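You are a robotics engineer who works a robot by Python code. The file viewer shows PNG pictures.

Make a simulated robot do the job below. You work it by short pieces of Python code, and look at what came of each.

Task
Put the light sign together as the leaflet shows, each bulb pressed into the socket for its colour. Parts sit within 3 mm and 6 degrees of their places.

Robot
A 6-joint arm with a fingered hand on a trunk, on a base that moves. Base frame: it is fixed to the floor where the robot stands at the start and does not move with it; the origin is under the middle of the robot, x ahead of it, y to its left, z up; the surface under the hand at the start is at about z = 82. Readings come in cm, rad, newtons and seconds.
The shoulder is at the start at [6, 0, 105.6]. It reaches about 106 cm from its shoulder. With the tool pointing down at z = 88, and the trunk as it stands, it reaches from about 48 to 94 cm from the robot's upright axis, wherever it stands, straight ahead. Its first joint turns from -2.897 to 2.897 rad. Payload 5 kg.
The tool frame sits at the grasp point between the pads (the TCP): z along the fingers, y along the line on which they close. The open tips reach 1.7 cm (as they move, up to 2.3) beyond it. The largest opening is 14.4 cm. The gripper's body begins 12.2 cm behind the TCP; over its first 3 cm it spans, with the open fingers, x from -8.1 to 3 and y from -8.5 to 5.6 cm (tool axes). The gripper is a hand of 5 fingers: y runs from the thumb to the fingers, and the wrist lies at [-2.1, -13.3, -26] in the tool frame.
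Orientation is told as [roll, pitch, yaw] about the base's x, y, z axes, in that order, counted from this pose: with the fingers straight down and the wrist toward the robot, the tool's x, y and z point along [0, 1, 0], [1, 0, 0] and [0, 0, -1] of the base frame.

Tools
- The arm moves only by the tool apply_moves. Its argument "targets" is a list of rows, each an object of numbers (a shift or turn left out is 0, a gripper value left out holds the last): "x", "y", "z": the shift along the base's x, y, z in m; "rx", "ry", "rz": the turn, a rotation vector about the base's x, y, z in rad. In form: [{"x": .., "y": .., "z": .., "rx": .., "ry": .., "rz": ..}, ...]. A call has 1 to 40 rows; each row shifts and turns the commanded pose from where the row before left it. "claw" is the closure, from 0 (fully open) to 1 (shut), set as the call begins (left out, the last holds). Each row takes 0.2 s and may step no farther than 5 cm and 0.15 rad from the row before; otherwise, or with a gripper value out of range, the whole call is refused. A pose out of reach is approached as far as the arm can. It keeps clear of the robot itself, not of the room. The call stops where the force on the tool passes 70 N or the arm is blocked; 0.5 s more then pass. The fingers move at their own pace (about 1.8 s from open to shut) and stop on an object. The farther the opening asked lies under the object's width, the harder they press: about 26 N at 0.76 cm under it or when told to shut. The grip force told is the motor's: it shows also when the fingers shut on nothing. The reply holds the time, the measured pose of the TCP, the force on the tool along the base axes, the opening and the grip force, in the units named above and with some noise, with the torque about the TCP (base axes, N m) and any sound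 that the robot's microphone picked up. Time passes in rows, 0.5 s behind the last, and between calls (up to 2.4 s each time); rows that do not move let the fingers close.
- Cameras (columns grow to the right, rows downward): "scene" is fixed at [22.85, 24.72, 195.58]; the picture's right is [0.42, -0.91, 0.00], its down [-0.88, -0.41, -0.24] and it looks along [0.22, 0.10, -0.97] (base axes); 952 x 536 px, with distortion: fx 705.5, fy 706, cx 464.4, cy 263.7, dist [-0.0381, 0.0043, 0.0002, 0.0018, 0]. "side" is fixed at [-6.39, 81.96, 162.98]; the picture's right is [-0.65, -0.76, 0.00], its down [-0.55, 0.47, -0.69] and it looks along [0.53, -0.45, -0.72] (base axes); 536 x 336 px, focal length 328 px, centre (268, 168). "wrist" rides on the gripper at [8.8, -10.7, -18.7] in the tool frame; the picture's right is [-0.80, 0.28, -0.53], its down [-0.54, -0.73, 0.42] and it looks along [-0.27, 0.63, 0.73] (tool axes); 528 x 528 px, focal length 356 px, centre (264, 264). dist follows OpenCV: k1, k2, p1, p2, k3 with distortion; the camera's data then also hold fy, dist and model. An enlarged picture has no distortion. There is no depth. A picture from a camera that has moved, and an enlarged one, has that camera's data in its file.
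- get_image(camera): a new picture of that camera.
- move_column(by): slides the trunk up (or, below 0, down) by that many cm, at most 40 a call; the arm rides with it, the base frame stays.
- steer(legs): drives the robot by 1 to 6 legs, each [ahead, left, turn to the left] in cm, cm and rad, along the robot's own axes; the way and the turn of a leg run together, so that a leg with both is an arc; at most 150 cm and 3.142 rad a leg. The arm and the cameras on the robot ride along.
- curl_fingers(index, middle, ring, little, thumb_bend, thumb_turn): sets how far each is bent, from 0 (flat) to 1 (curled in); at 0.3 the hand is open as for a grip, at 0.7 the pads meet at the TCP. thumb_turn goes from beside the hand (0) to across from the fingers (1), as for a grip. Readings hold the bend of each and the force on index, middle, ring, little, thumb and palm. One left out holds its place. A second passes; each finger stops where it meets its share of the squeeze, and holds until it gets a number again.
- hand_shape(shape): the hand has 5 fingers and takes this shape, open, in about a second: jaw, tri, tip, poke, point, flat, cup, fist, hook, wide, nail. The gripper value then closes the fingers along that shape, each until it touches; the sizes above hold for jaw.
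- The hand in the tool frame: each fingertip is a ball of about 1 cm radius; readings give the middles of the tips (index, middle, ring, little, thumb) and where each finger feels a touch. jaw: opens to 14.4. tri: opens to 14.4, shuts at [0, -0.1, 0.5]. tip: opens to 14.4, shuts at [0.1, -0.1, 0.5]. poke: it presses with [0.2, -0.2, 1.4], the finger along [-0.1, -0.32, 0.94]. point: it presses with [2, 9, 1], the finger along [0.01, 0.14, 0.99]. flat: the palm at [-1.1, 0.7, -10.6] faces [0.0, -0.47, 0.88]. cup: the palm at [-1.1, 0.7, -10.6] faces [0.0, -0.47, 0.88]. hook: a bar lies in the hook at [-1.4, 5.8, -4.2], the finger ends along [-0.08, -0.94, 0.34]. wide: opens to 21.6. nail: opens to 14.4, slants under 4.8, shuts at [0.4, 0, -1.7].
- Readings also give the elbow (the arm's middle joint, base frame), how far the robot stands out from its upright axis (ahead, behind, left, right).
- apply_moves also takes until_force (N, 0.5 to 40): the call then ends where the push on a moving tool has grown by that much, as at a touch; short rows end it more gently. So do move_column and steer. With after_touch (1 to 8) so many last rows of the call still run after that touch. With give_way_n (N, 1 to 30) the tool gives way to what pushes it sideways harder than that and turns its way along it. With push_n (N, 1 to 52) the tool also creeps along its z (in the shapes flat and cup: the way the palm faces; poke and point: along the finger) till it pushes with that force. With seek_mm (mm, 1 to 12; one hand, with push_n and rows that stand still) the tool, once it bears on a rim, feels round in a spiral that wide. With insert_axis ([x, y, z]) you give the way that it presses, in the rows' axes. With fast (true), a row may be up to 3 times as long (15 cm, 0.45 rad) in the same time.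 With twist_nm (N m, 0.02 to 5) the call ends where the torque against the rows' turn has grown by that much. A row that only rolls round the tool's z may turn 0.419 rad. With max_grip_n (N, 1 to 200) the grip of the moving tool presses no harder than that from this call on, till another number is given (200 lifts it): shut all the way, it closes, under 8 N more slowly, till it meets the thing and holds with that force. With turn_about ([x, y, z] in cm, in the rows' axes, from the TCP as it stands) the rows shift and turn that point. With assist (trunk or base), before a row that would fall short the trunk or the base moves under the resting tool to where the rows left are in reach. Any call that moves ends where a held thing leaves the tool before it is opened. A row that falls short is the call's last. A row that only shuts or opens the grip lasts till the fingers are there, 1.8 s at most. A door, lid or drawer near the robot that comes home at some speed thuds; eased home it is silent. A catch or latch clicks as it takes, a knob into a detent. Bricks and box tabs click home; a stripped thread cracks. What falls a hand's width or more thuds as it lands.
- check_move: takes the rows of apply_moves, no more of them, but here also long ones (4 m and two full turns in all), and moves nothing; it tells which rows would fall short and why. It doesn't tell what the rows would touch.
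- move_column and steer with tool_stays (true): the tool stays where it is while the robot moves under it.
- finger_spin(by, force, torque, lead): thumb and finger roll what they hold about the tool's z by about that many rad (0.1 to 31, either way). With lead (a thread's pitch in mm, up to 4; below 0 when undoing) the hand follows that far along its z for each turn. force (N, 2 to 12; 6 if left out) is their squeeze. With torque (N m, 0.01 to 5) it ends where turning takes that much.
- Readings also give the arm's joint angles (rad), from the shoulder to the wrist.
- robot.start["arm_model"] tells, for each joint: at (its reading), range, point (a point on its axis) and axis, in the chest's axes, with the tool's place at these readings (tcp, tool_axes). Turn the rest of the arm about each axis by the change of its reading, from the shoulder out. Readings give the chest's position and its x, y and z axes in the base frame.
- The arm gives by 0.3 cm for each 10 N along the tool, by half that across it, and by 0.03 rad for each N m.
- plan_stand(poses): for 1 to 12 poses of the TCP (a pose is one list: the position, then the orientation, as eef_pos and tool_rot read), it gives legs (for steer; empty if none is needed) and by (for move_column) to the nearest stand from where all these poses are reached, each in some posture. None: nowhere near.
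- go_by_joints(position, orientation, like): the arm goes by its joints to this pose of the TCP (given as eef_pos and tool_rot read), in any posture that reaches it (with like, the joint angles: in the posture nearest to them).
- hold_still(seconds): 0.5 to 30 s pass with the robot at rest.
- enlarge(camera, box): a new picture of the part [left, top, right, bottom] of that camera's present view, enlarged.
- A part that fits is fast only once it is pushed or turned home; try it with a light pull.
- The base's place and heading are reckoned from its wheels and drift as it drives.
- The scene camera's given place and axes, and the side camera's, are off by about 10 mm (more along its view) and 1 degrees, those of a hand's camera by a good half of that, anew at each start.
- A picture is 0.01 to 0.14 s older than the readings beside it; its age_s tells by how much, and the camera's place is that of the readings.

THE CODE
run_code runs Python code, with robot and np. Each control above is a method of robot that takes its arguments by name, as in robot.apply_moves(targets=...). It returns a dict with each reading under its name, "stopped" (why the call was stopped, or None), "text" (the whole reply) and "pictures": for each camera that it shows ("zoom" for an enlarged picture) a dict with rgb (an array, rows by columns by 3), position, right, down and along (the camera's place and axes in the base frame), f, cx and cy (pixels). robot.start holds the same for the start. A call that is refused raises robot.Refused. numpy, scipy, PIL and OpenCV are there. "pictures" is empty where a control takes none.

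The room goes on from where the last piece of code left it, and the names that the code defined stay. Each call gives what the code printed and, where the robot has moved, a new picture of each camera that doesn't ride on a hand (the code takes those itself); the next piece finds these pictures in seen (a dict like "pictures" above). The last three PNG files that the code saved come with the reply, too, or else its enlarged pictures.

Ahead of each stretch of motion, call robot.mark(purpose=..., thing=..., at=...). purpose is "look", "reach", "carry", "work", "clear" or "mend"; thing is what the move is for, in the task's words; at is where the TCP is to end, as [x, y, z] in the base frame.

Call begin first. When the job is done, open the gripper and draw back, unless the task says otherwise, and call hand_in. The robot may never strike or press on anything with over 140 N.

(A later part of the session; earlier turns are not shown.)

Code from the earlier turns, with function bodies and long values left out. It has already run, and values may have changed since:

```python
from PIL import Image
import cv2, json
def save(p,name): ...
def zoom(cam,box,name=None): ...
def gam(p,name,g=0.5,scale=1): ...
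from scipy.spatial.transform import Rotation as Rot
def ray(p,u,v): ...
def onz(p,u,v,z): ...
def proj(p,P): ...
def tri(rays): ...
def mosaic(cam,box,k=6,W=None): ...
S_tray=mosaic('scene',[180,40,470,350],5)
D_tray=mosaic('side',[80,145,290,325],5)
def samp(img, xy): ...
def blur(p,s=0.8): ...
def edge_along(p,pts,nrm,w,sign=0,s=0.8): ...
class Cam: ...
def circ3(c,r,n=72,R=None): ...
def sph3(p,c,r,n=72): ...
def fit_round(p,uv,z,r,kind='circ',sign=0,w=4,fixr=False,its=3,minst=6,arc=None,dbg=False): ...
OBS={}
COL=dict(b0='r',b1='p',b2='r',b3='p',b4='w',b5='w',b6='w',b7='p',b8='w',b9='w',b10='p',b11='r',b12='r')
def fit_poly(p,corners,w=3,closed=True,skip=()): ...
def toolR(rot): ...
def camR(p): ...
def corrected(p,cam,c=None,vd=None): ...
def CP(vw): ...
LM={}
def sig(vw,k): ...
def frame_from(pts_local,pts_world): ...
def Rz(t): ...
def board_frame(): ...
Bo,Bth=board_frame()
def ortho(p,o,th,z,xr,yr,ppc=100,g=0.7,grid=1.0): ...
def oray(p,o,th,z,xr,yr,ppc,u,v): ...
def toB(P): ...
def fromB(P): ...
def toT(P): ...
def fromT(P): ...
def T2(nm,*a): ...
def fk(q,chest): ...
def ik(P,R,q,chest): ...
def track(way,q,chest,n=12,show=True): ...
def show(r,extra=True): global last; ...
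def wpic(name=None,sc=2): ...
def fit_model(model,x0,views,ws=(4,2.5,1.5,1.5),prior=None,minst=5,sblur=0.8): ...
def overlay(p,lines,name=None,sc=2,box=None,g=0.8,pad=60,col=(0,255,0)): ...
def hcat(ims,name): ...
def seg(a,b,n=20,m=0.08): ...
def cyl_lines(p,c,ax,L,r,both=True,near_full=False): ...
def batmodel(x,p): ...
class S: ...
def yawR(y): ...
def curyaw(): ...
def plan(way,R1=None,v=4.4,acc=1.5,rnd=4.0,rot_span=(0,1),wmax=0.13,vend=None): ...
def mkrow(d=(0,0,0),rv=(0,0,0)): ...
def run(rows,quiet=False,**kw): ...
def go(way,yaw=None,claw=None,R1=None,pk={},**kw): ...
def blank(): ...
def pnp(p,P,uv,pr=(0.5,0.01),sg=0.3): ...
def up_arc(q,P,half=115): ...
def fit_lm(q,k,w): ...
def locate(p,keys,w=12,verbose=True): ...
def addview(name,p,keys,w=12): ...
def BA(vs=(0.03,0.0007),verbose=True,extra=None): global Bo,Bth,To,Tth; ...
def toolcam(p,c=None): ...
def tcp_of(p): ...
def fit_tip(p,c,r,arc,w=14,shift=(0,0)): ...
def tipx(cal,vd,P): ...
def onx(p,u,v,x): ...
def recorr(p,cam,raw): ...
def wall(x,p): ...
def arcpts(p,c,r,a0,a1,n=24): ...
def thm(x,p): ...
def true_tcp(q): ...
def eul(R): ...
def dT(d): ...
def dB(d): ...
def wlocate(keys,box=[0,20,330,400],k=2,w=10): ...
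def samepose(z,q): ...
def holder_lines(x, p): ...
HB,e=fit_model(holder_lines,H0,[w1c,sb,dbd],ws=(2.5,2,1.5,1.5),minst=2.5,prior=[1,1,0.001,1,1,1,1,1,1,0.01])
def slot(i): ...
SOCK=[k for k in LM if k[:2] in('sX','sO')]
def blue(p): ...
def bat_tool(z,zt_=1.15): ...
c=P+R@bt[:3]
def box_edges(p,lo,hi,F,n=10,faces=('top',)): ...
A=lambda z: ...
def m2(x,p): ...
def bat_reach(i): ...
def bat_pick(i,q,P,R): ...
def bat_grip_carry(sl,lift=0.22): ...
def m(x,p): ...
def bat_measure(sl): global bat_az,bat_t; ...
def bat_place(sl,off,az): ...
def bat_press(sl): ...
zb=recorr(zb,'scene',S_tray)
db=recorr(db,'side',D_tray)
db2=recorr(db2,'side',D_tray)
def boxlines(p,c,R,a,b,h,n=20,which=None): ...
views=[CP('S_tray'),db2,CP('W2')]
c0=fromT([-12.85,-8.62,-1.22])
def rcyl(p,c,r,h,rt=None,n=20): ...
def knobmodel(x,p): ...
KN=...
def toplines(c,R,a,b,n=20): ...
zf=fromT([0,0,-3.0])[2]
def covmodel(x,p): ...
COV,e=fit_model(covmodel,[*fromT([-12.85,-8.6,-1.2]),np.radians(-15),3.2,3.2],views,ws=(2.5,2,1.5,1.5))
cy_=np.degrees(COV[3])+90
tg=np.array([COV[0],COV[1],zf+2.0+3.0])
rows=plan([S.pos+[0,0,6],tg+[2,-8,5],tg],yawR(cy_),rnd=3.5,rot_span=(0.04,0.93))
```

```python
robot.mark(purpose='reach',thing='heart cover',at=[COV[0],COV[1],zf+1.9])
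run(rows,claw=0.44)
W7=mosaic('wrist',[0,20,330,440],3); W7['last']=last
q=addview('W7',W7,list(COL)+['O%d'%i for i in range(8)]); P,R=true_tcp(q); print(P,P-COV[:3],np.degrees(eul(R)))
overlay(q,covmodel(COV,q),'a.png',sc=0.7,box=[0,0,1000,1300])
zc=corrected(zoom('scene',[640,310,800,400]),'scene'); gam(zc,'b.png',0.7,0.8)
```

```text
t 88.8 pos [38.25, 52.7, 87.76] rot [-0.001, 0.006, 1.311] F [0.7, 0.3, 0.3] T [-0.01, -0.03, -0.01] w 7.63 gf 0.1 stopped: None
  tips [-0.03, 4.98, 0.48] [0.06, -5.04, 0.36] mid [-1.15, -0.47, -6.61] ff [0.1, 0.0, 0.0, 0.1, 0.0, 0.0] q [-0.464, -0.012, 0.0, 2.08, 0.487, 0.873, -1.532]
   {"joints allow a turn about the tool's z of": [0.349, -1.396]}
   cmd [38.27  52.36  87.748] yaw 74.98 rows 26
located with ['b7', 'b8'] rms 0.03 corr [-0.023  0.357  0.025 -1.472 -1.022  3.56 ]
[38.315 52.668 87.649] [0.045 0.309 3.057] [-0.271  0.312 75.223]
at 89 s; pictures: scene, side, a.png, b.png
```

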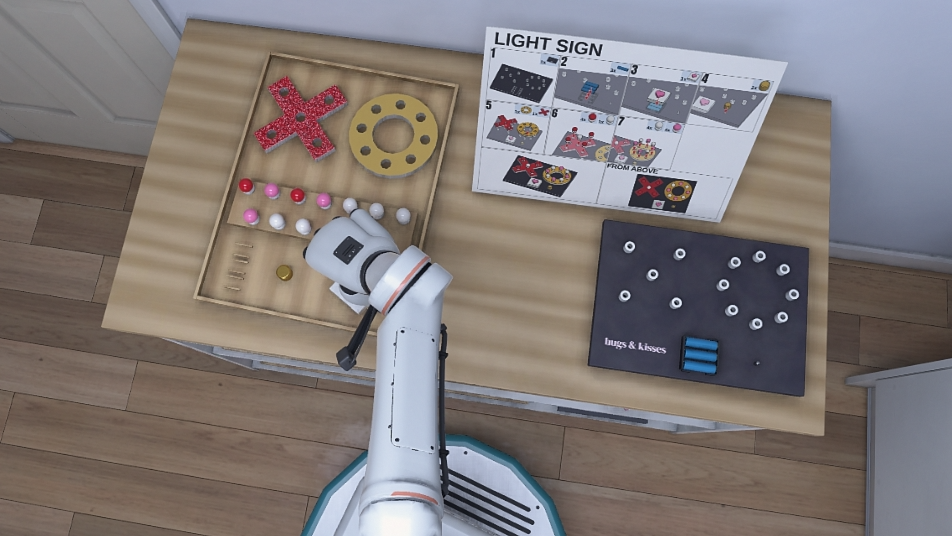

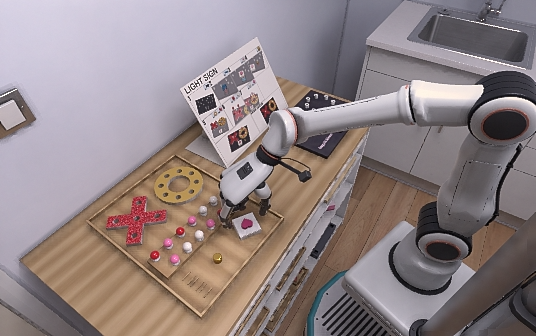

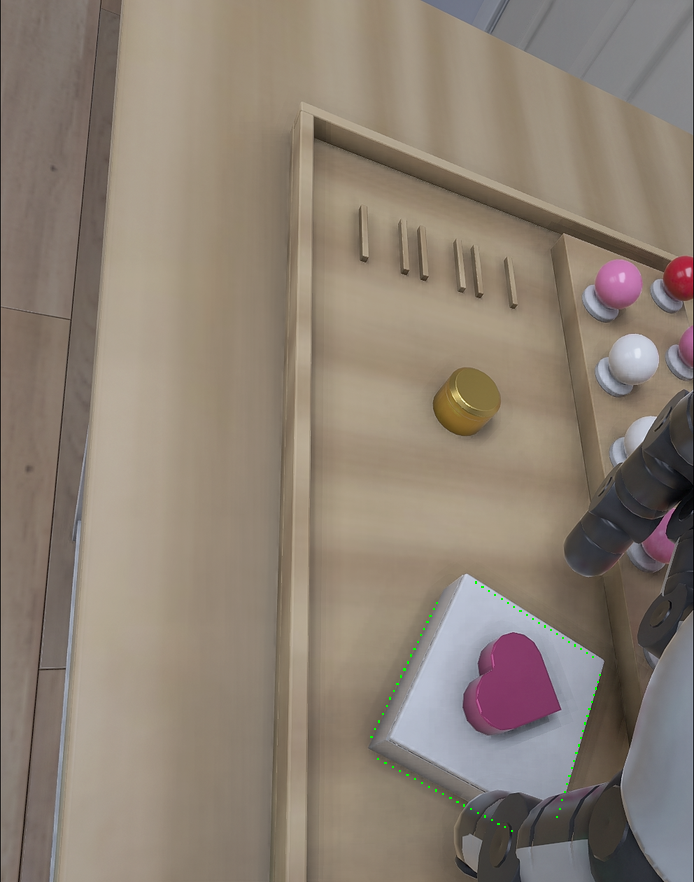

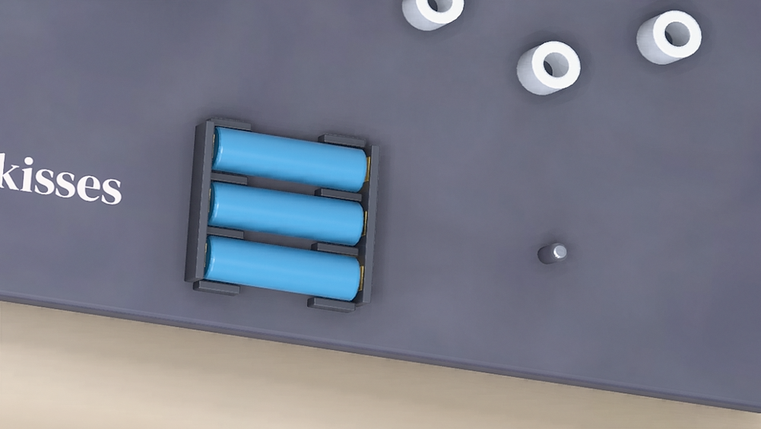

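```python
OBS.pop('W7')
S.pos=np.array([38.29,52.55,87.7])
go([[COV[0],COV[1],zf+1.88]],pk=dict(v=1.5,acc=0.6))
r=run([mkrow()],claw=1.0,max_grip_n=12)
if r['finger_force']<6: r=run([mkrow()]*3)
assert 5.7<r['grip_width']<6.6
zg=zoom('wrist',[170,250,346,426])
tg=fromB([HB[0],HB[1],-1.36+1.88+2.2])
robot.mark(purpose='carry',thing='heart cover',at=list(tg-[0,0,2.2]))
yaw=np.degrees(Bth)-90
r=go([S.pos+[0,0,4],S.pos+[2,-7,7],tg+[-1,6,4],tg],yaw=yaw,pk=dict(rnd=[1.5,3,3],rot_span=(0.09,0.93)))
q,P,R,_=wlocate(SOCK,box=[0,60,264,360])
zw=samepose(zoom('wrist',[170,250,346,426]),q); zs=corrected(zoom('side',[300,95,390,151]),'side')
ct=np.array([0,0,0.04]); 
hcat([Image.fromarray(zg['rgb'])]+[overlay(z,boxlines(z,P+R@ct,Rz(eul(R)[2]-np.pi/2),3.17,3.185,1.84),sc=550,pad=60,g=0.8) for z in (zw,zs)],'c.png')
```

```text
t 90.1 pos [38.2, 52.19, 84.55] rot [-0.001, 0.006, 1.311] F [0.6, 0.6, 0.4] T [0.01, 0.0, 0.02] w 7.63 gf 0.1 stopped: None
  tips [-0.03, 4.98, 0.48] [0.06, -5.04, 0.36] mid [-1.15, -0.47, -6.61] ff [0.0, 0.0, 0.1, 0.0, 0.1, 0.0] q [-0.459, 0.026, 0.0, 2.124, 0.571, 0.806, -1.602]
   {"joints allow a turn about the tool's z of": [0.349, -1.396]}
   cmd [38.27  52.36  84.628] yaw 74.98 rows 5
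t 91.6 pos [38.21, 52.19, 84.58] rot [-0.001, 0.004, 1.311] F [-0.4, -0.1, -0.3] T [-0.02, 0.02, -0.04] w 5.89 gf 12.2 stopped: None
  tips [0.03, 4.0, 0.63] [0.02, -3.89, 0.5] mid [-1.18, -0.58, -7.64] ff [11.6, 0.0, 0.0, 0.1, 11.5, 0.0] q [-0.459, 0.024, 0.0, 2.124, 0.571, 0.805, -1.602]
   {'mean force': [0.15, 0.06, 0.15], 'touch': [[0.06, 3.29, 0.5], None, None, None, [0.03, -3.11, 0.36]], "joints allow a turn about the tool's z of": [0.349, -1.396]}
   cmd [38.27  52.36  84.628] yaw 74.98 rows 1
t 97.5 pos [51.08, -1.71, 88.16] rot [-0.003, 0.002, -1.279] F [0.0, -0.2, 0.4] T [0.03, -0.03, -0.01] w 5.8 gf 11.7 stopped: None
  tips [0.03, 4.0, 0.63] [0.03, -4.05, 0.38] mid [-1.2, -0.3, -8.33] ff [11.3, 0.0, 0.0, 0.0, 11.3, 0.0] q [0.223, 0.12, 0.0, 1.918, -1.012, 1.051, 1.183]
   {'touch': [[0.07, 3.27, 0.64], None, None, None, [0.03, -3.11, 0.45]], "joints allow a turn about the tool's z of": [3.142, -0.698]}
   cmd [51.157 -1.601 88.172] yaw -73.39 rows 27
true tcp [50.961 -1.737 88.23 ] T [-13.248 -64.185   2.481] B [-12.017  -8.579   2.778] rot [ -0.115   0.276 -73.361] n 9 corr [ 0.051 -0.111  0.163  0.226  1.272  1.037]
at 97 s; pictures: scene, side, c.png
```

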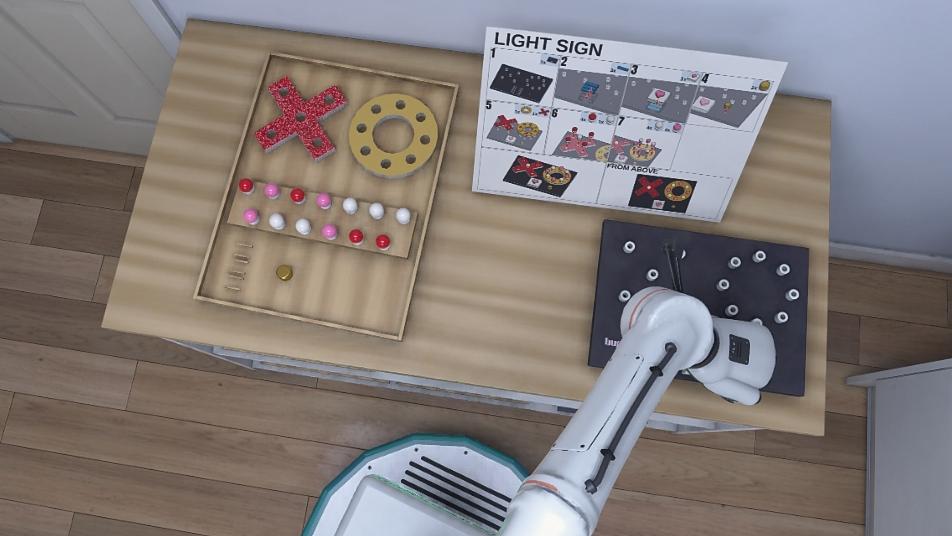

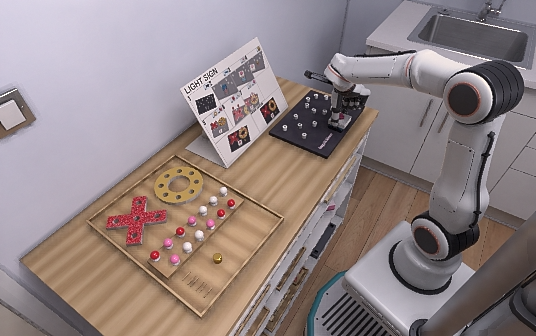

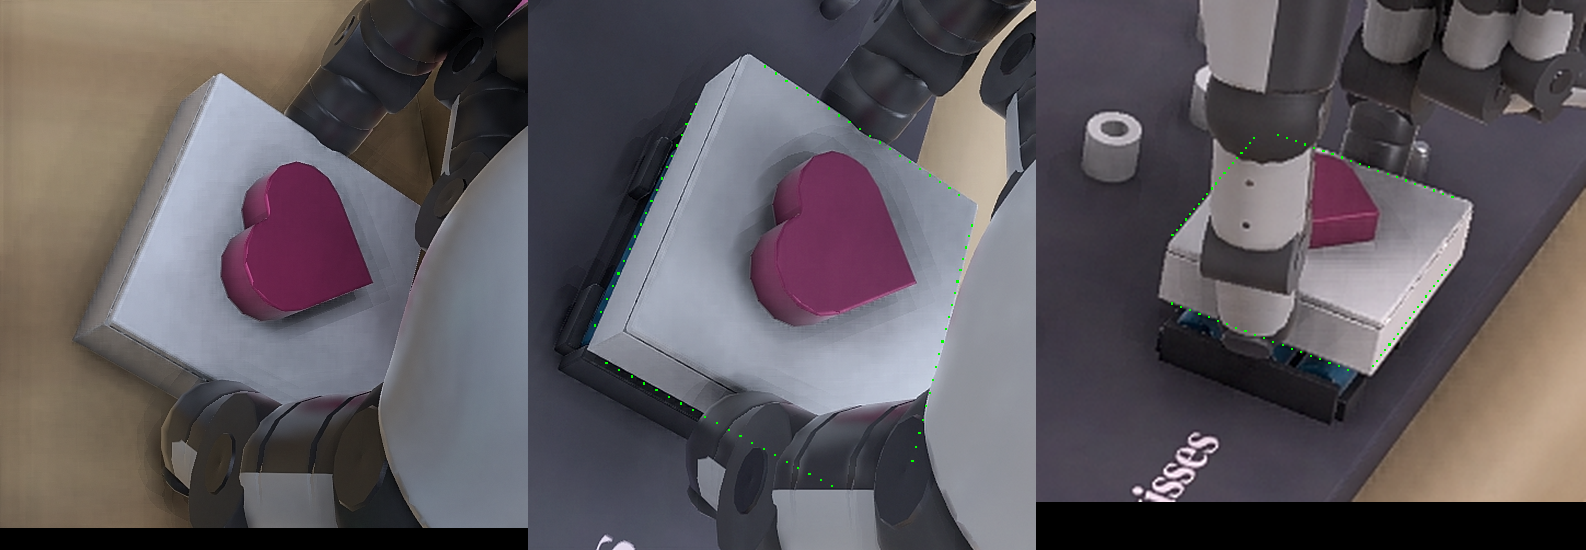

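```python
def polymask(p,polys):
    m_=np.ones(p['rgb'].shape[:2],np.uint8)
    for pl in polys: cv2.fillPoly(m_,[np.int32(pl)],0)
    p['mask']=m_; return p
zw=samepose(zoom('wrist',[170,250,346,426]),q)
polymask(zw,[[(150,375),(528,365),(528,528),(150,528)],[(370,150),(528,120),(528,528),(370,528)],[(275,115),(330,0),(528,0),(528,100),(350,165)]])
zw['wscale']=1.3
def pose6(x): return np.array(x[:3]),Rot.from_euler('xyz',x[3:6]).as_matrix()
def cov6(x,p):
    c,Rm=pose6(x); return boxlines(p,c,Rm,x[6],x[7],x[8],30)
x0=[*(P+R@[0,0.1,0.1]),0,0,Bth,3.17,3.185,1.84]
x,e=fit_model(cov6,x0,[zw,zs],ws=(5,3,2,1.5,1.5),prior=[1,1,1,0.1,0.1,0.1,0.01,0.01,0.01],minst=12)
c,Rm=pose6(x); print('top',toB(c)-[HB[0],HB[1],0],'bottom',toB(c-Rm[:,2]*1.84)-[HB[0],HB[1],0],'rot',np.degrees(Rot.from_matrix(Rz(-Bth)@Rm).as_euler('xyz')),x[6:],e,'tool',R.T@(c-P))
hcat([overlay(z,cov6(x,z),sc=700,pad=30,g=0.8) for z in (zw,zs)],'c.png')
```

```text
Traceback (most recent call last):
  File "code56", line 13, in <module>
    x,e=fit_model(cov6,x0,[zw,zs],ws=(5,3,2,1.5,1.5),prior=[1,1,1,0.1,0.1,0.1,0.01,0.01,0.01],minst=12)
        ~~~~~~~~~^^^^^^^^^^^^^^^^^^^^^^^^^^^^^^^^^^^^^^^^^^^^^^^^^^^^^^^^^^^^^^^^^^^^^^^^^^^^^^^^^^^^^^
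  File "code20", line 23, in fit_model
    s=least_squares(f,x,loss='cauchy',f_scale=0.4,x_scale='jac'); x=s.x
ValueError: could not broadcast input array from shape (142,) into shape (161,)
at 97 s; pictures: 264_zoom.png
```

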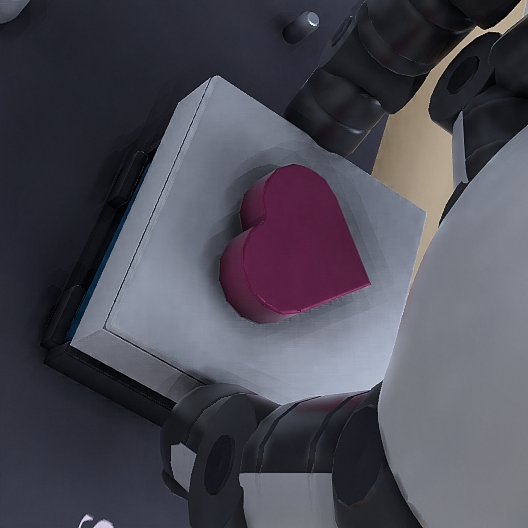

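```python
def cov6(x,p):
    c,Rm=pose6(x); a,b,h=x[6:9]; F=lambda i,j,k:c+Rm@np.array([i*a,j*b,-k*h])
    if p.get('id')=='s':
        return [seg(F(-1,-1,0),F(-0.1,-1,0),20),seg(F(1,1,0),F(1,0.55,0),12),seg(F(1,1,1),F(0.55,1,1),12),seg(F(-1,1,1),F(-0.3,1,1),16),seg(F(-1,1,1),F(-1,-1,1),30),seg(F(1,1,0),F(1,1,1),10),seg(F(-1,-1,0),F(-1,-1,1),10)]
    return [seg(F(1,-1,0),F(0.3,-1,0),20),seg(F(-1,-1,0),F(-0.45,-1,0),14),seg(F(-1,-1,0),F(-1,-0.45,0),14),seg(F(1,1,1),F(1,-1,1),40),seg(F(1,1,1),F(0.25,1,1),20),seg(F(1,-1,0),F(1,-1,1),10)]
zw.pop('mask'); zs['id']='s'
def cov_fit(x0):
    x,e=fit_model(cov6,x0,[zw,zs],ws=(5,3,2,1.5,1.5),prior=[1,1,1,0.1,0.1,0.1,0.01,0.01,0.01],minst=8)
    c,Rm=pose6(x); ob=toB(c-Rm[:,2]*1.84)-[HB[0],HB[1],0]; rot=Rot.from_matrix(Rz(-Bth)@Rm).as_euler('xyz')
    print('top',toB(c)-[HB[0],HB[1],0],'bottom',ob,'rot',np.degrees(rot),x[6:],e,'tool',R.T@(c-P))
    hcat([overlay(z,cov6(x,z),sc=600,pad=30,g=0.8) for z in (zw,zs)],'c.png'); return x,ob,rot
x,ob,rot=cov_fit(x0)
```

```text
top [-0.307 -0.19   2.672] bottom [-0.31  -0.165  0.832] rot [0.796 0.077 0.231] [3.196 3.212 1.835] (0.1, 229, 237) tool [-0.08   0.117  0.106]
at 97 s; pictures: c.png
```

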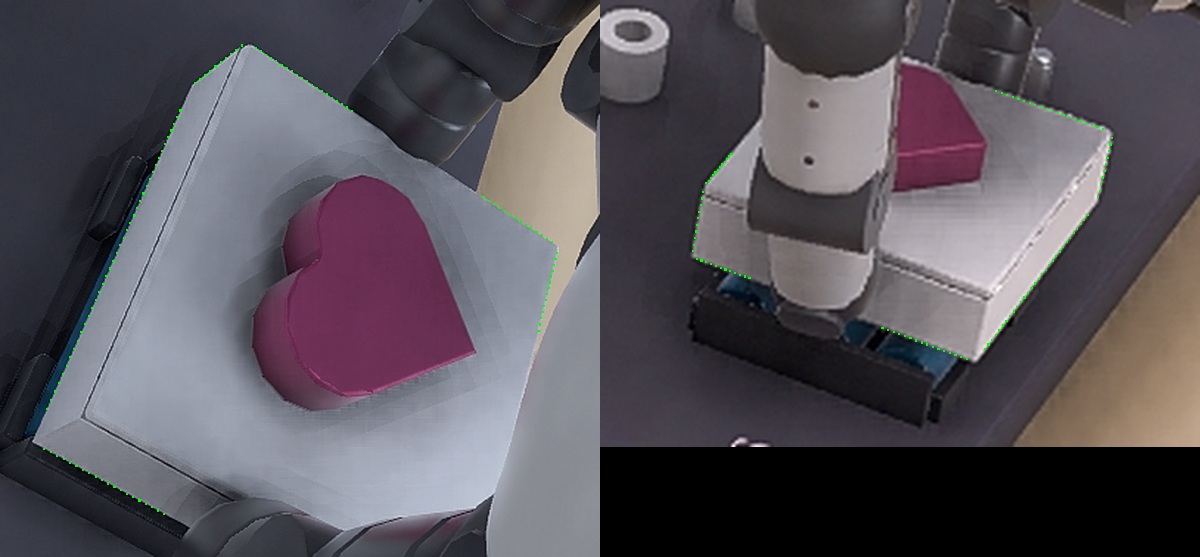

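```python
def correct_rows(P,pivot,d,rv,n=2,still=1):
    """shift point pivot by d and turn about it by rv"""
    dd=np.array(d)+(Rot.from_rotvec(rv).as_matrix()-np.eye(3))@(P-pivot)
    return [mkrow(dd/n,np.array(rv)/n)]*n+[mkrow()]*still
c,Rm=pose6(x); cov_t=R.T@(c-P); cov_R=R.T@Rm
rv=Rot.from_matrix(Rz(Bth)@Rm.T).as_rotvec()
S.pos=P.copy()
run(correct_rows(P,c-Rm[:,2]*1.84,dB([-ob[0]-0.03,-ob[1],0.1-ob[2]]),rv),quiet=True)
def cov_look():
    global q,P,R,zw,zs,x,ob,rot
    q,P,R,_=wlocate(SOCK,box=[0,60,264,360]); S.pos=P.copy()
    zw=samepose(zoom('wrist',[170,250,346,426]),q); zw['wscale']=1.3; zs=corrected(zoom('side',[300,95,390,151]),'side'); zs['id']='s'
    x,ob,rot=cov_fit([*(P+R@cov_t),*Rot.from_matrix(R@cov_R).as_euler('xyz'),3.196,3.21,1.835])
cov_look()
```

```text
t 98.1 pos [51.43, -1.52, 87.43] rot [-0.001, -0.011, -1.284] F [0.0, 0.2, -0.9] T [-0.03, 0.01, 0.02] w 5.8 gf 12.0 stopped: None
   {'touch': [[0.05, 3.3, 0.7], None, None, None, [0.0, -3.1, 0.38]], "joints allow a turn about the tool's z of": [2.967, -0.698]}
   cmd [51.172 -1.474 87.496] yaw -73.62 rows 3
true tcp [51.199 -1.5   87.527] T [-12.96  -64.01    1.779] B [-11.721  -8.42    2.075] rot [ -0.002  -0.564 -73.734] n 9 corr [-0.041 -0.027  0.071  0.232  0.098  0.438]
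top [-0.012 -0.033  1.973] bottom [-0.012 -0.034  0.133] rot [-0.007 -0.001 -0.138] [3.2   3.213 1.833] (0.11, 233, 237) tool [-0.081  0.118  0.104]
at 98 s; pictures: scene, side, c.png
```

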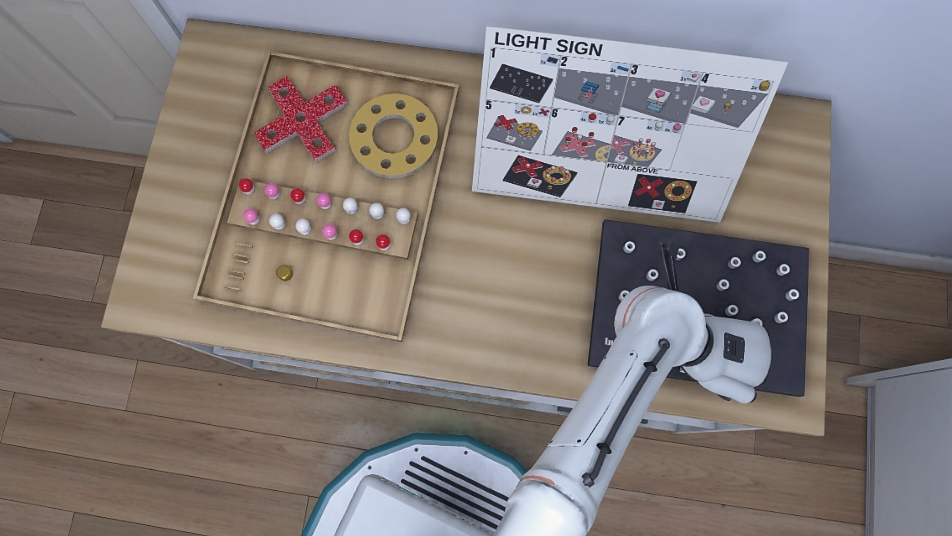

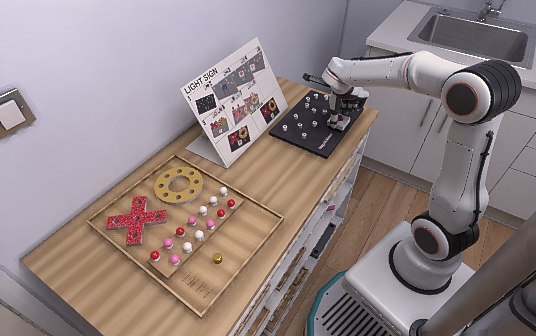

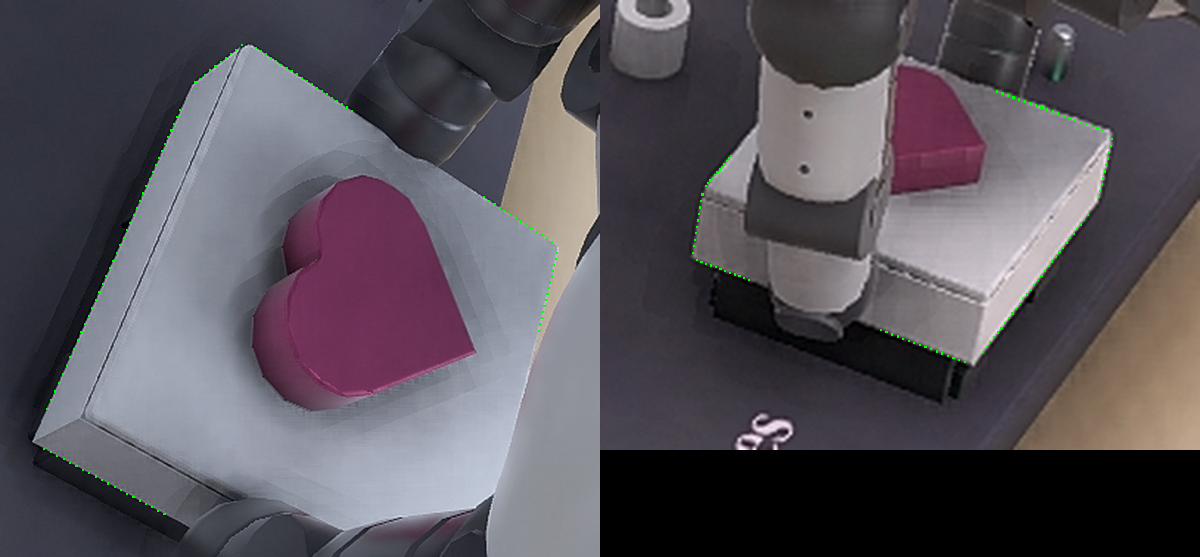

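```python
r=run([mkrow(dB([-0.03,0.035,-0.12]),[0,0,0.002])]+[mkrow([0,0,-0.14])]*11,until_force=4)
cov_look()
```

```text
t 101.3 pos [51.28, -1.5, 85.93] rot [0.001, -0.007, -1.283] F [1.4, 1.3, -0.2] T [0.11, 0.03, 0.05] w 5.69 gf 12.2 stopped: stopped in row 12: the force on the tool changed by as much as was asked; the commanded pose now lies on the row's line, as far along as the tool got
  tips [0.03, 4.0, 0.63] [-0.04, -3.98, 0.52] mid [-1.2, -0.3, -8.33] ff [10.6, 0.0, 0.1, 0.1, 12.0, 0.0] q [0.211, 0.147, 0.0, 1.946, -1.045, 1.009, 1.269]
   {'touch': [[0.03, 3.27, 0.66], None, None, None, [0.03, -3.18, 0.46]], "joints allow a turn about the tool's z of": [2.967, -0.698], 'heard': 'snap', 'stopped in row 12': "the force on the tool changed by as much as was asked; the commanded pose now lies on the row's line, as far along as the tool got"}
   cmd [51.16  -1.475 85.867] yaw -73.50 rows 12
true tcp [51.179 -1.501 86.018] T [-12.979 -64.006   0.27 ] B [-11.74   -8.415   0.566] rot [  0.005  -0.346 -73.655] n 9 corr [-0.031 -0.019  0.064 -0.263 -1.007 -0.178]
top [-0.006  0.007  0.461] bottom [-0.009  0.016 -1.379] rot [ 0.304  0.097 -0.647] [3.209 3.207 1.813] (0.13, 234, 235) tool [-0.056  0.083  0.106]
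at 101 s; pictures: scene, side, c.png
```

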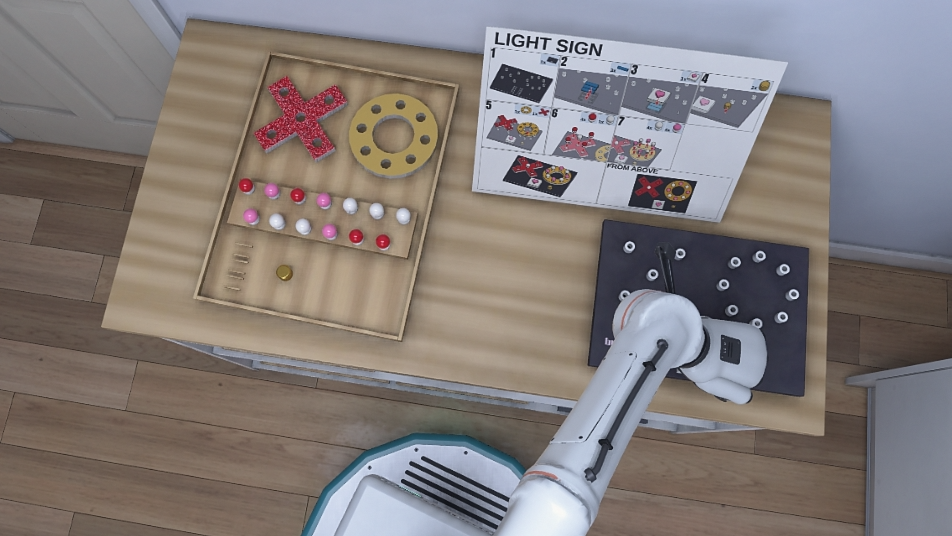

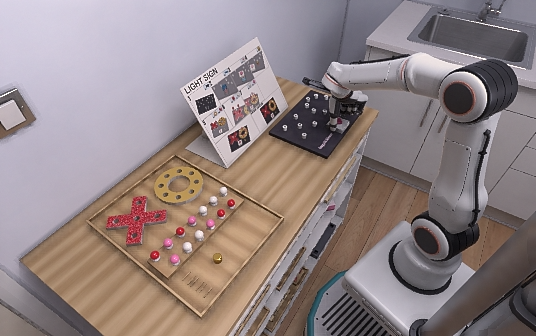

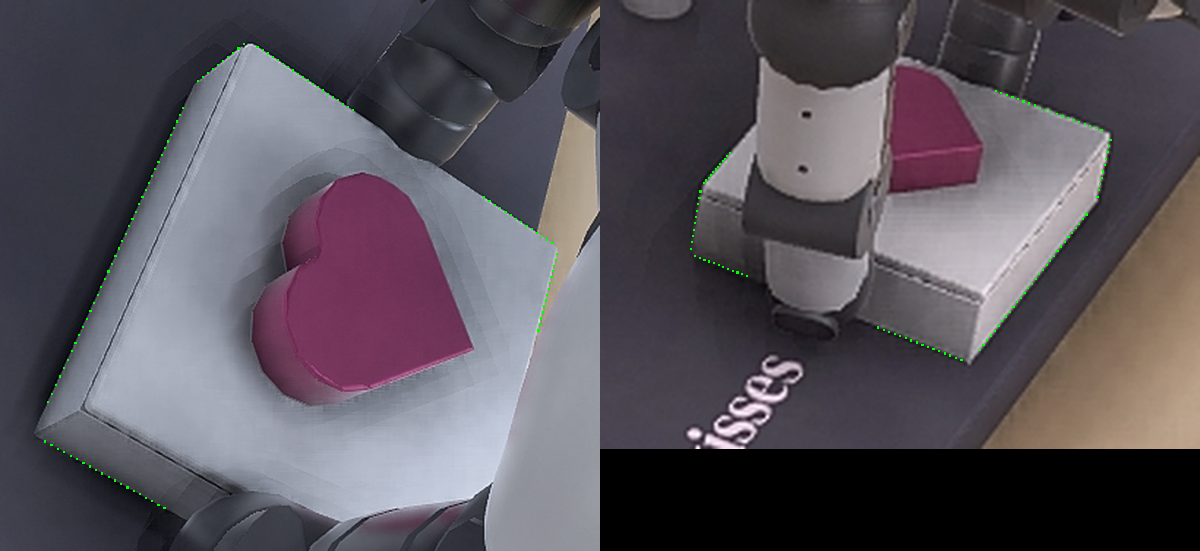

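```python
def pinmodel(x,p): return rcyl(p,[x[0],x[1],x[2]-0.1],x[3],x[2]-0.1-(Bo[2]-1.36))[2:]+[circ3(x[:3],x[4],30)]
p0,_=tri([ray(CP('W5'),777,683),ray(CP('W0'),1214,1129),ray(CP('S_board2'),597,645),ray(CP('D_board'),1025/2,342/2)]); print(toB(p0),_)
pv=[CP('W5'),CP('W0'),zc]
PIN,e=fit_model(pinmodel,[*p0,0.28,0.18],pv,ws=(2.5,2,1.5),minst=4); print(PIN,toB(PIN[:3]),e)
hcat([overlay(p,pinmodel(PIN,p),sc=300,pad=15,g=0.6) for p in pv],'a.png')
robot.mark(purpose='clear',thing='heart cover',at=list(S.pos+[0,0,4]))
run([mkrow()],claw=0.47,quiet=True)
robot.mark(purpose='reach',thing='knob',at=[KN[0],KN[1],zf+1.9])
tg=np.array([KN[0],KN[1],zf+1.9+2.3])
rows=plan([S.pos+[0,0,6],tg+[1,-7,5],tg],yawR(16),rnd=3,rot_span=(0.06,0.92))
run(rows[:6],quiet=True) if False else None
r=run(rows+[mkrow()])
W8=mosaic('wrist',[0,20,330,440],3); W8['last']=last
q=addview('W8',W8,list(COL)+['O%d'%i for i in range(8)]); P,R=true_tcp(q); print(P,P-KN[:3],np.degrees(eul(R)))
overlay(q,knobmodel(KN,q),'b.png',sc=0.6,box=[0,0,1000,1300])
```

```text
[-11.776 -17.499  -0.271] [np.float64(0.007617847320653494), np.float64(0.01592045267775824), np.float64(0.03495833497288454), np.float64(0.031536197673073064)]
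[ 53.713 -10.223  85.237   0.298   0.21 ] [-11.806 -17.498  -0.215] (0.26, 120, 128)
t 102.8 pos [51.26, -1.55, 85.92] rot [0.001, -0.009, -1.285] F [0.0, 0.0, 0.1] T [0.0, 0.0, 0.04] w 7.73 gf 0.0 stopped: None
   {'mean force': [0.38, 0.52, 0.14], "joints allow a turn about the tool's z of": [2.967, -0.698]}
   cmd [51.179 -1.501 86.018] yaw -73.50 rows 1
t 107.6 pos [35.52, 64.41, 86.79] rot [-0.005, 0.006, 0.276] F [-0.2, -0.2, 0.6] T [0.02, 0.03, 0.0] w 7.74 gf 0.1 stopped: None
  tips [0.0, 4.78, 0.65] [0.02, -4.97, 0.51] mid [-1.14, -0.66, -6.72] ff [0.1, 0.1, 0.0, 0.0, 0.1, 0.0] q [-1.018, 0.089, 0.0, 1.988, -0.902, 0.799, 0.997]
   {"joints allow a turn about the tool's z of": [3.316, -0.349]}
   cmd [35.296 64.455 86.948] yaw 16.00 rows 21
located with ['b0', 'b1', 'b2', 'b7', 'b8'] rms 0.25 corr [-0.114  0.201  0.018 -4.727 -1.217 -1.311]
[35.331 64.493 86.982] [0.035 0.038 2.366] [-0.481  0.173 15.548]
at 108 s; pictures: scene, side, a.png, b.png
```

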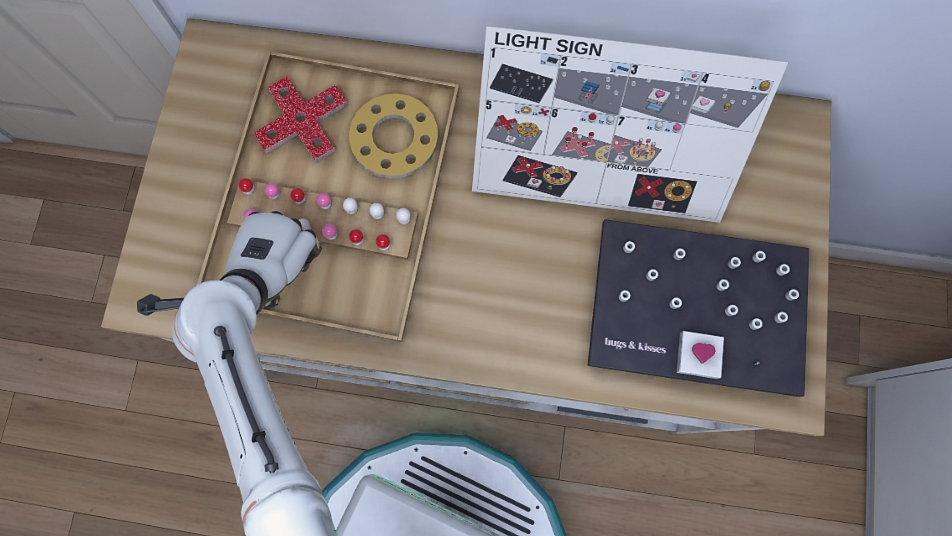

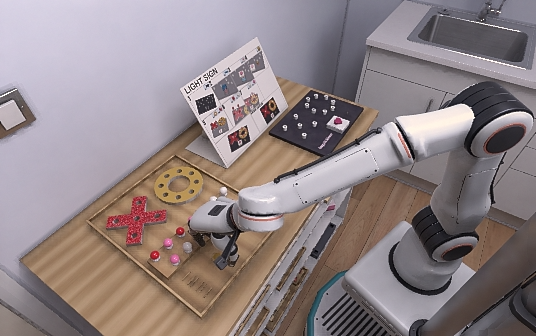

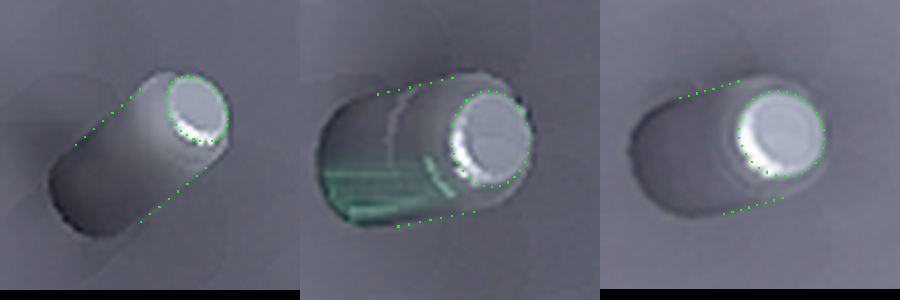

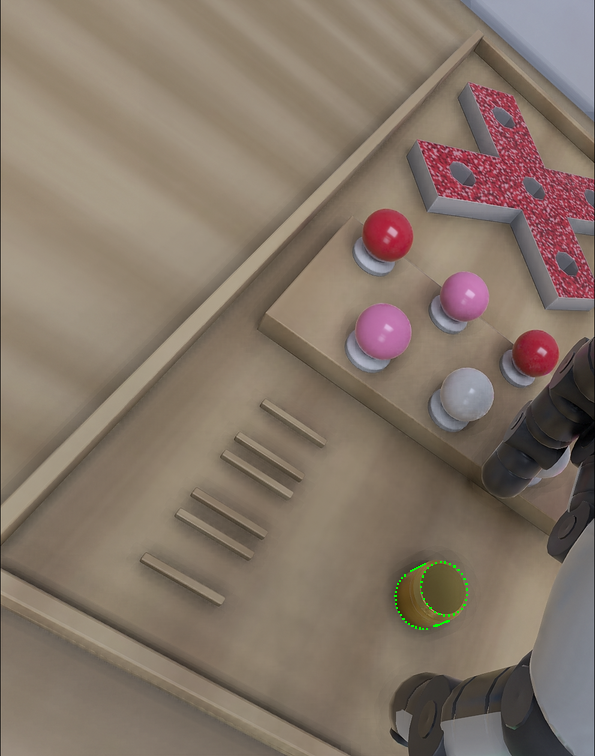

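```python
OBS.pop('W8')
S.pos=P.copy()
tg=np.array([KN[0],KN[1],zf+1.92])-yawR(16)@[0.08,0.0,0]
rows=[mkrow()]+plan([tg],v=1.2,acc=0.5)
r=run(rows,claw=0.73,until_force=5)
assert not r['stopped']
zg0=zoom('wrist',[200,270,330,400])
r=run([mkrow()],claw=1.0,max_grip_n=12)
if r['finger_force']<6: r=run([mkrow()]*3)
zg=zoom('wrist',[200,270,330,400])
hcat([Image.fromarray(z['rgb']) for z in (zg0,zg)],'c.png')
```

```text
t 109.8 pos [35.56, 64.35, 84.53] rot [-0.005, 0.006, 0.276] F [-0.2, 0.2, 0.0] T [-0.02, -0.01, 0.0] w 3.87 gf 0.1 stopped: None
  tips [0.0, 2.97, 0.6] [-0.06, -3.08, 0.42] mid [-1.14, -0.66, -6.72] ff [0.0, 0.0, 0.0, 0.0, 0.0, 0.1] q [-1.016, 0.115, 0.0, 2.021, -0.937, 0.745, 1.073]
   {"joints allow a turn about the tool's z of": [3.316, -0.349]}
   cmd [35.318 64.379 84.668] yaw 16.00 rows 5
t 111.5 pos [35.55, 64.34, 84.56] rot [-0.005, 0.004, 0.276] F [-0.3, 0.6, 0.5] T [-0.01, 0.0, -0.02] w 2.23 gf 12.3 stopped: None
  tips [0.08, 2.0, 0.43] [0.04, -2.06, 0.39] mid [-1.26, -0.69, -7.55] ff [10.0, 0.1, 0.0, 0.0, 9.9, 0.1] q [-1.016, 0.113, 0.0, 2.021, -0.937, 0.745, 1.073]
   {'mean force': [-0.03, 0.08, 0.15], 'touch': [[0.22, 1.27, 0.52], None, None, None, [0.25, -1.11, 0.44]], "joints allow a turn about the tool's z of": [3.316, -0.349]}
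   cmd [35.318 64.379 84.668] yaw 16.00 rows 1
at 111 s; pictures: scene, side, c.png
```

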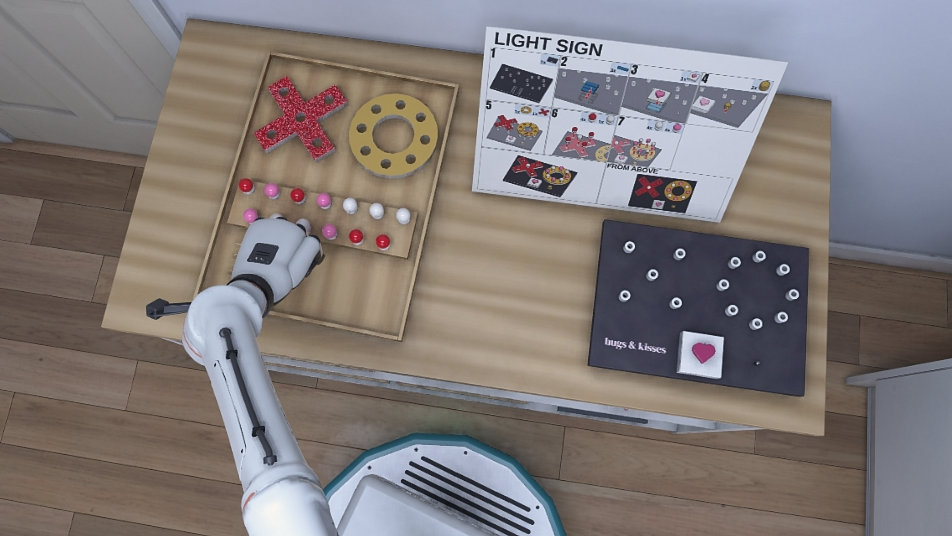

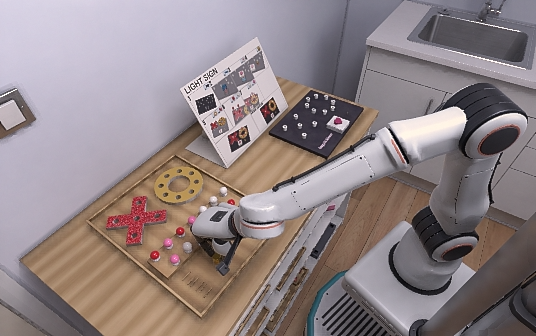

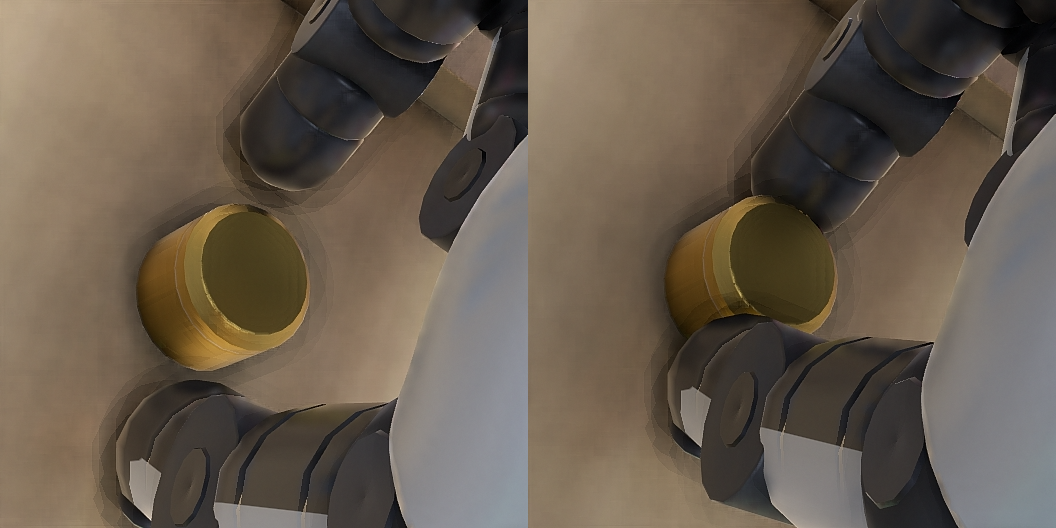

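```python
def knob_tool(z,x0=(0.2,0,0.05),fixz=0.05):
    qt=toolcam(z); qt['wscale']=1.5
    # mirror so that z is up for the cylinder model
    Mx=np.diag([1,-1,-1.]); qm=dict(qt); qm.update({k:Mx@qt[k] for k in('position','right','down','along')})
    def mod(x,p):
        Rk=Rot.from_euler('xy',x[3:5]).as_matrix(); c=np.array(x[:3]); pp=dict(position=Rk.T@(p['position']-c))
        L=rcyl(pp,np.array([0,0,-0.2]),1.195,1.65)
        a=np.linspace(0,2*np.pi,40); top=np.stack([np.cos(a),np.sin(a),0*a],1)*1.0
        return [c+l@Rk.T for l in L[1:]+[top]]
    x,e=fit_model(mod,[x0[0],-x0[1],-x0[2],0,0],[qm],ws=(8,4,2,1.5),prior=[1,1,fixz,0.02,0.02],minst=6)
    return x,e,overlay(qm,mod(x,qm),sc=500,pad=30)
a=knob_tool(zg0); b=knob_tool(zg); print(a[:2],b[:2]); hcat([a[2],b[2]],'c.png')
```

```text
(array([ 0.073, -0.075, -0.186, -0.001,  0.001]), (0.19, 77, 81)) (array([ 0.12 , -0.228, -0.209, -0.001, -0.   ]), (0.19, 57, 61))
at 111 s; pictures: c.png
```

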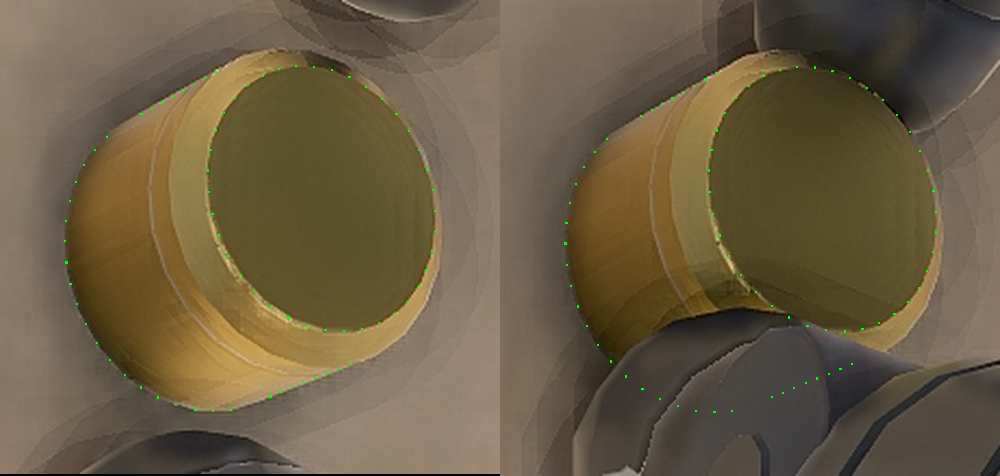

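```python
pinB=np.array([-11.80,-17.50,0])
kt=np.array([0.18,0.13,0.07])
tg=fromB(pinB+[0,0,2.35])-yawR(16)@[kt[0],kt[1],0]
robot.mark(purpose='carry',thing='knob',at=list(tg-[0,0,1.8]))
rows=plan([S.pos+[0,0,5],S.pos+[1,-8,7.5],tg+[-0.5,4,5],tg],rnd=[1.5,3,2.5])+[mkrow()]
r=run(rows)
W9=mosaic('wrist',[0,20,330,440],3); W9['last']=last
q=addview('W9',W9,SOCK); P,R=true_tcp(q); print(toB(P)-pinB,np.degrees(eul(R)))
zw=samepose(zoom('wrist',[200,270,330,400]),q); zs=corrected(zoom('side',[305,90,395,146]),'side')
def knob_lines(x,p):
    Rk=Rot.from_euler('xy',x[3:5]).as_matrix(); c=np.array(x[:3]); pp=dict(position=Rk.T@(p['position']-c))
    L=rcyl(pp,np.array([0,0,-0.2]),1.195,1.65); a=np.linspace(0,2*np.pi,40); top=np.stack([np.cos(a),np.sin(a),0*a],1)*1.0
    return [c+l@Rk.T for l in L[1:]+[top]]
hcat([overlay(z,knob_lines([*(P+R@kt),0,0],z)+pinmodel(PIN,z),sc=550,pad=40,g=0.7) for z in (zw,zs)],'c.png')
overlay(q,[circ3(LM[k],0.43) for k in SOCK],'b.png',sc=0.5,box=[0,0,1000,1300])
```

```text
t 117.0 pos [53.8, -10.42, 87.78] rot [-0.003, 0.006, 0.276] F [0.1, -0.1, 1.3] T [0.01, -0.01, 0.0] w 2.22 gf 12.1 stopped: None
  tips [0.08, 2.0, 0.43] [-0.03, -1.9, 0.39] mid [-1.19, -0.26, -8.35] ff [9.6, 0.0, 0.0, 0.0, 9.5, 0.0] q [0.719, 0.361, 0.0, 1.613, 0.403, 1.061, -1.644]
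   {'touch': [[0.2, 1.29, 0.49], None, None, None, [0.24, -1.07, 0.43]], "joints allow a turn about the tool's z of": [0.698, -1.222]}
   cmd [ 53.644 -10.432  87.802] yaw 16.00 rows 24
located with ['sOa', 'sOb', 'sOf', 'sOg', 'sOh', 'sXbl', 'sXbr', 'sXc', 'sXtl', 'sXtr'] rms 0.03 corr [-0.254  0.152 -0.019 -0.43   2.085  0.192]
[-0.129 -0.115  2.342] [-0.152  0.272 15.724]
at 117 s; pictures: scene, side, c.png, b.png
```

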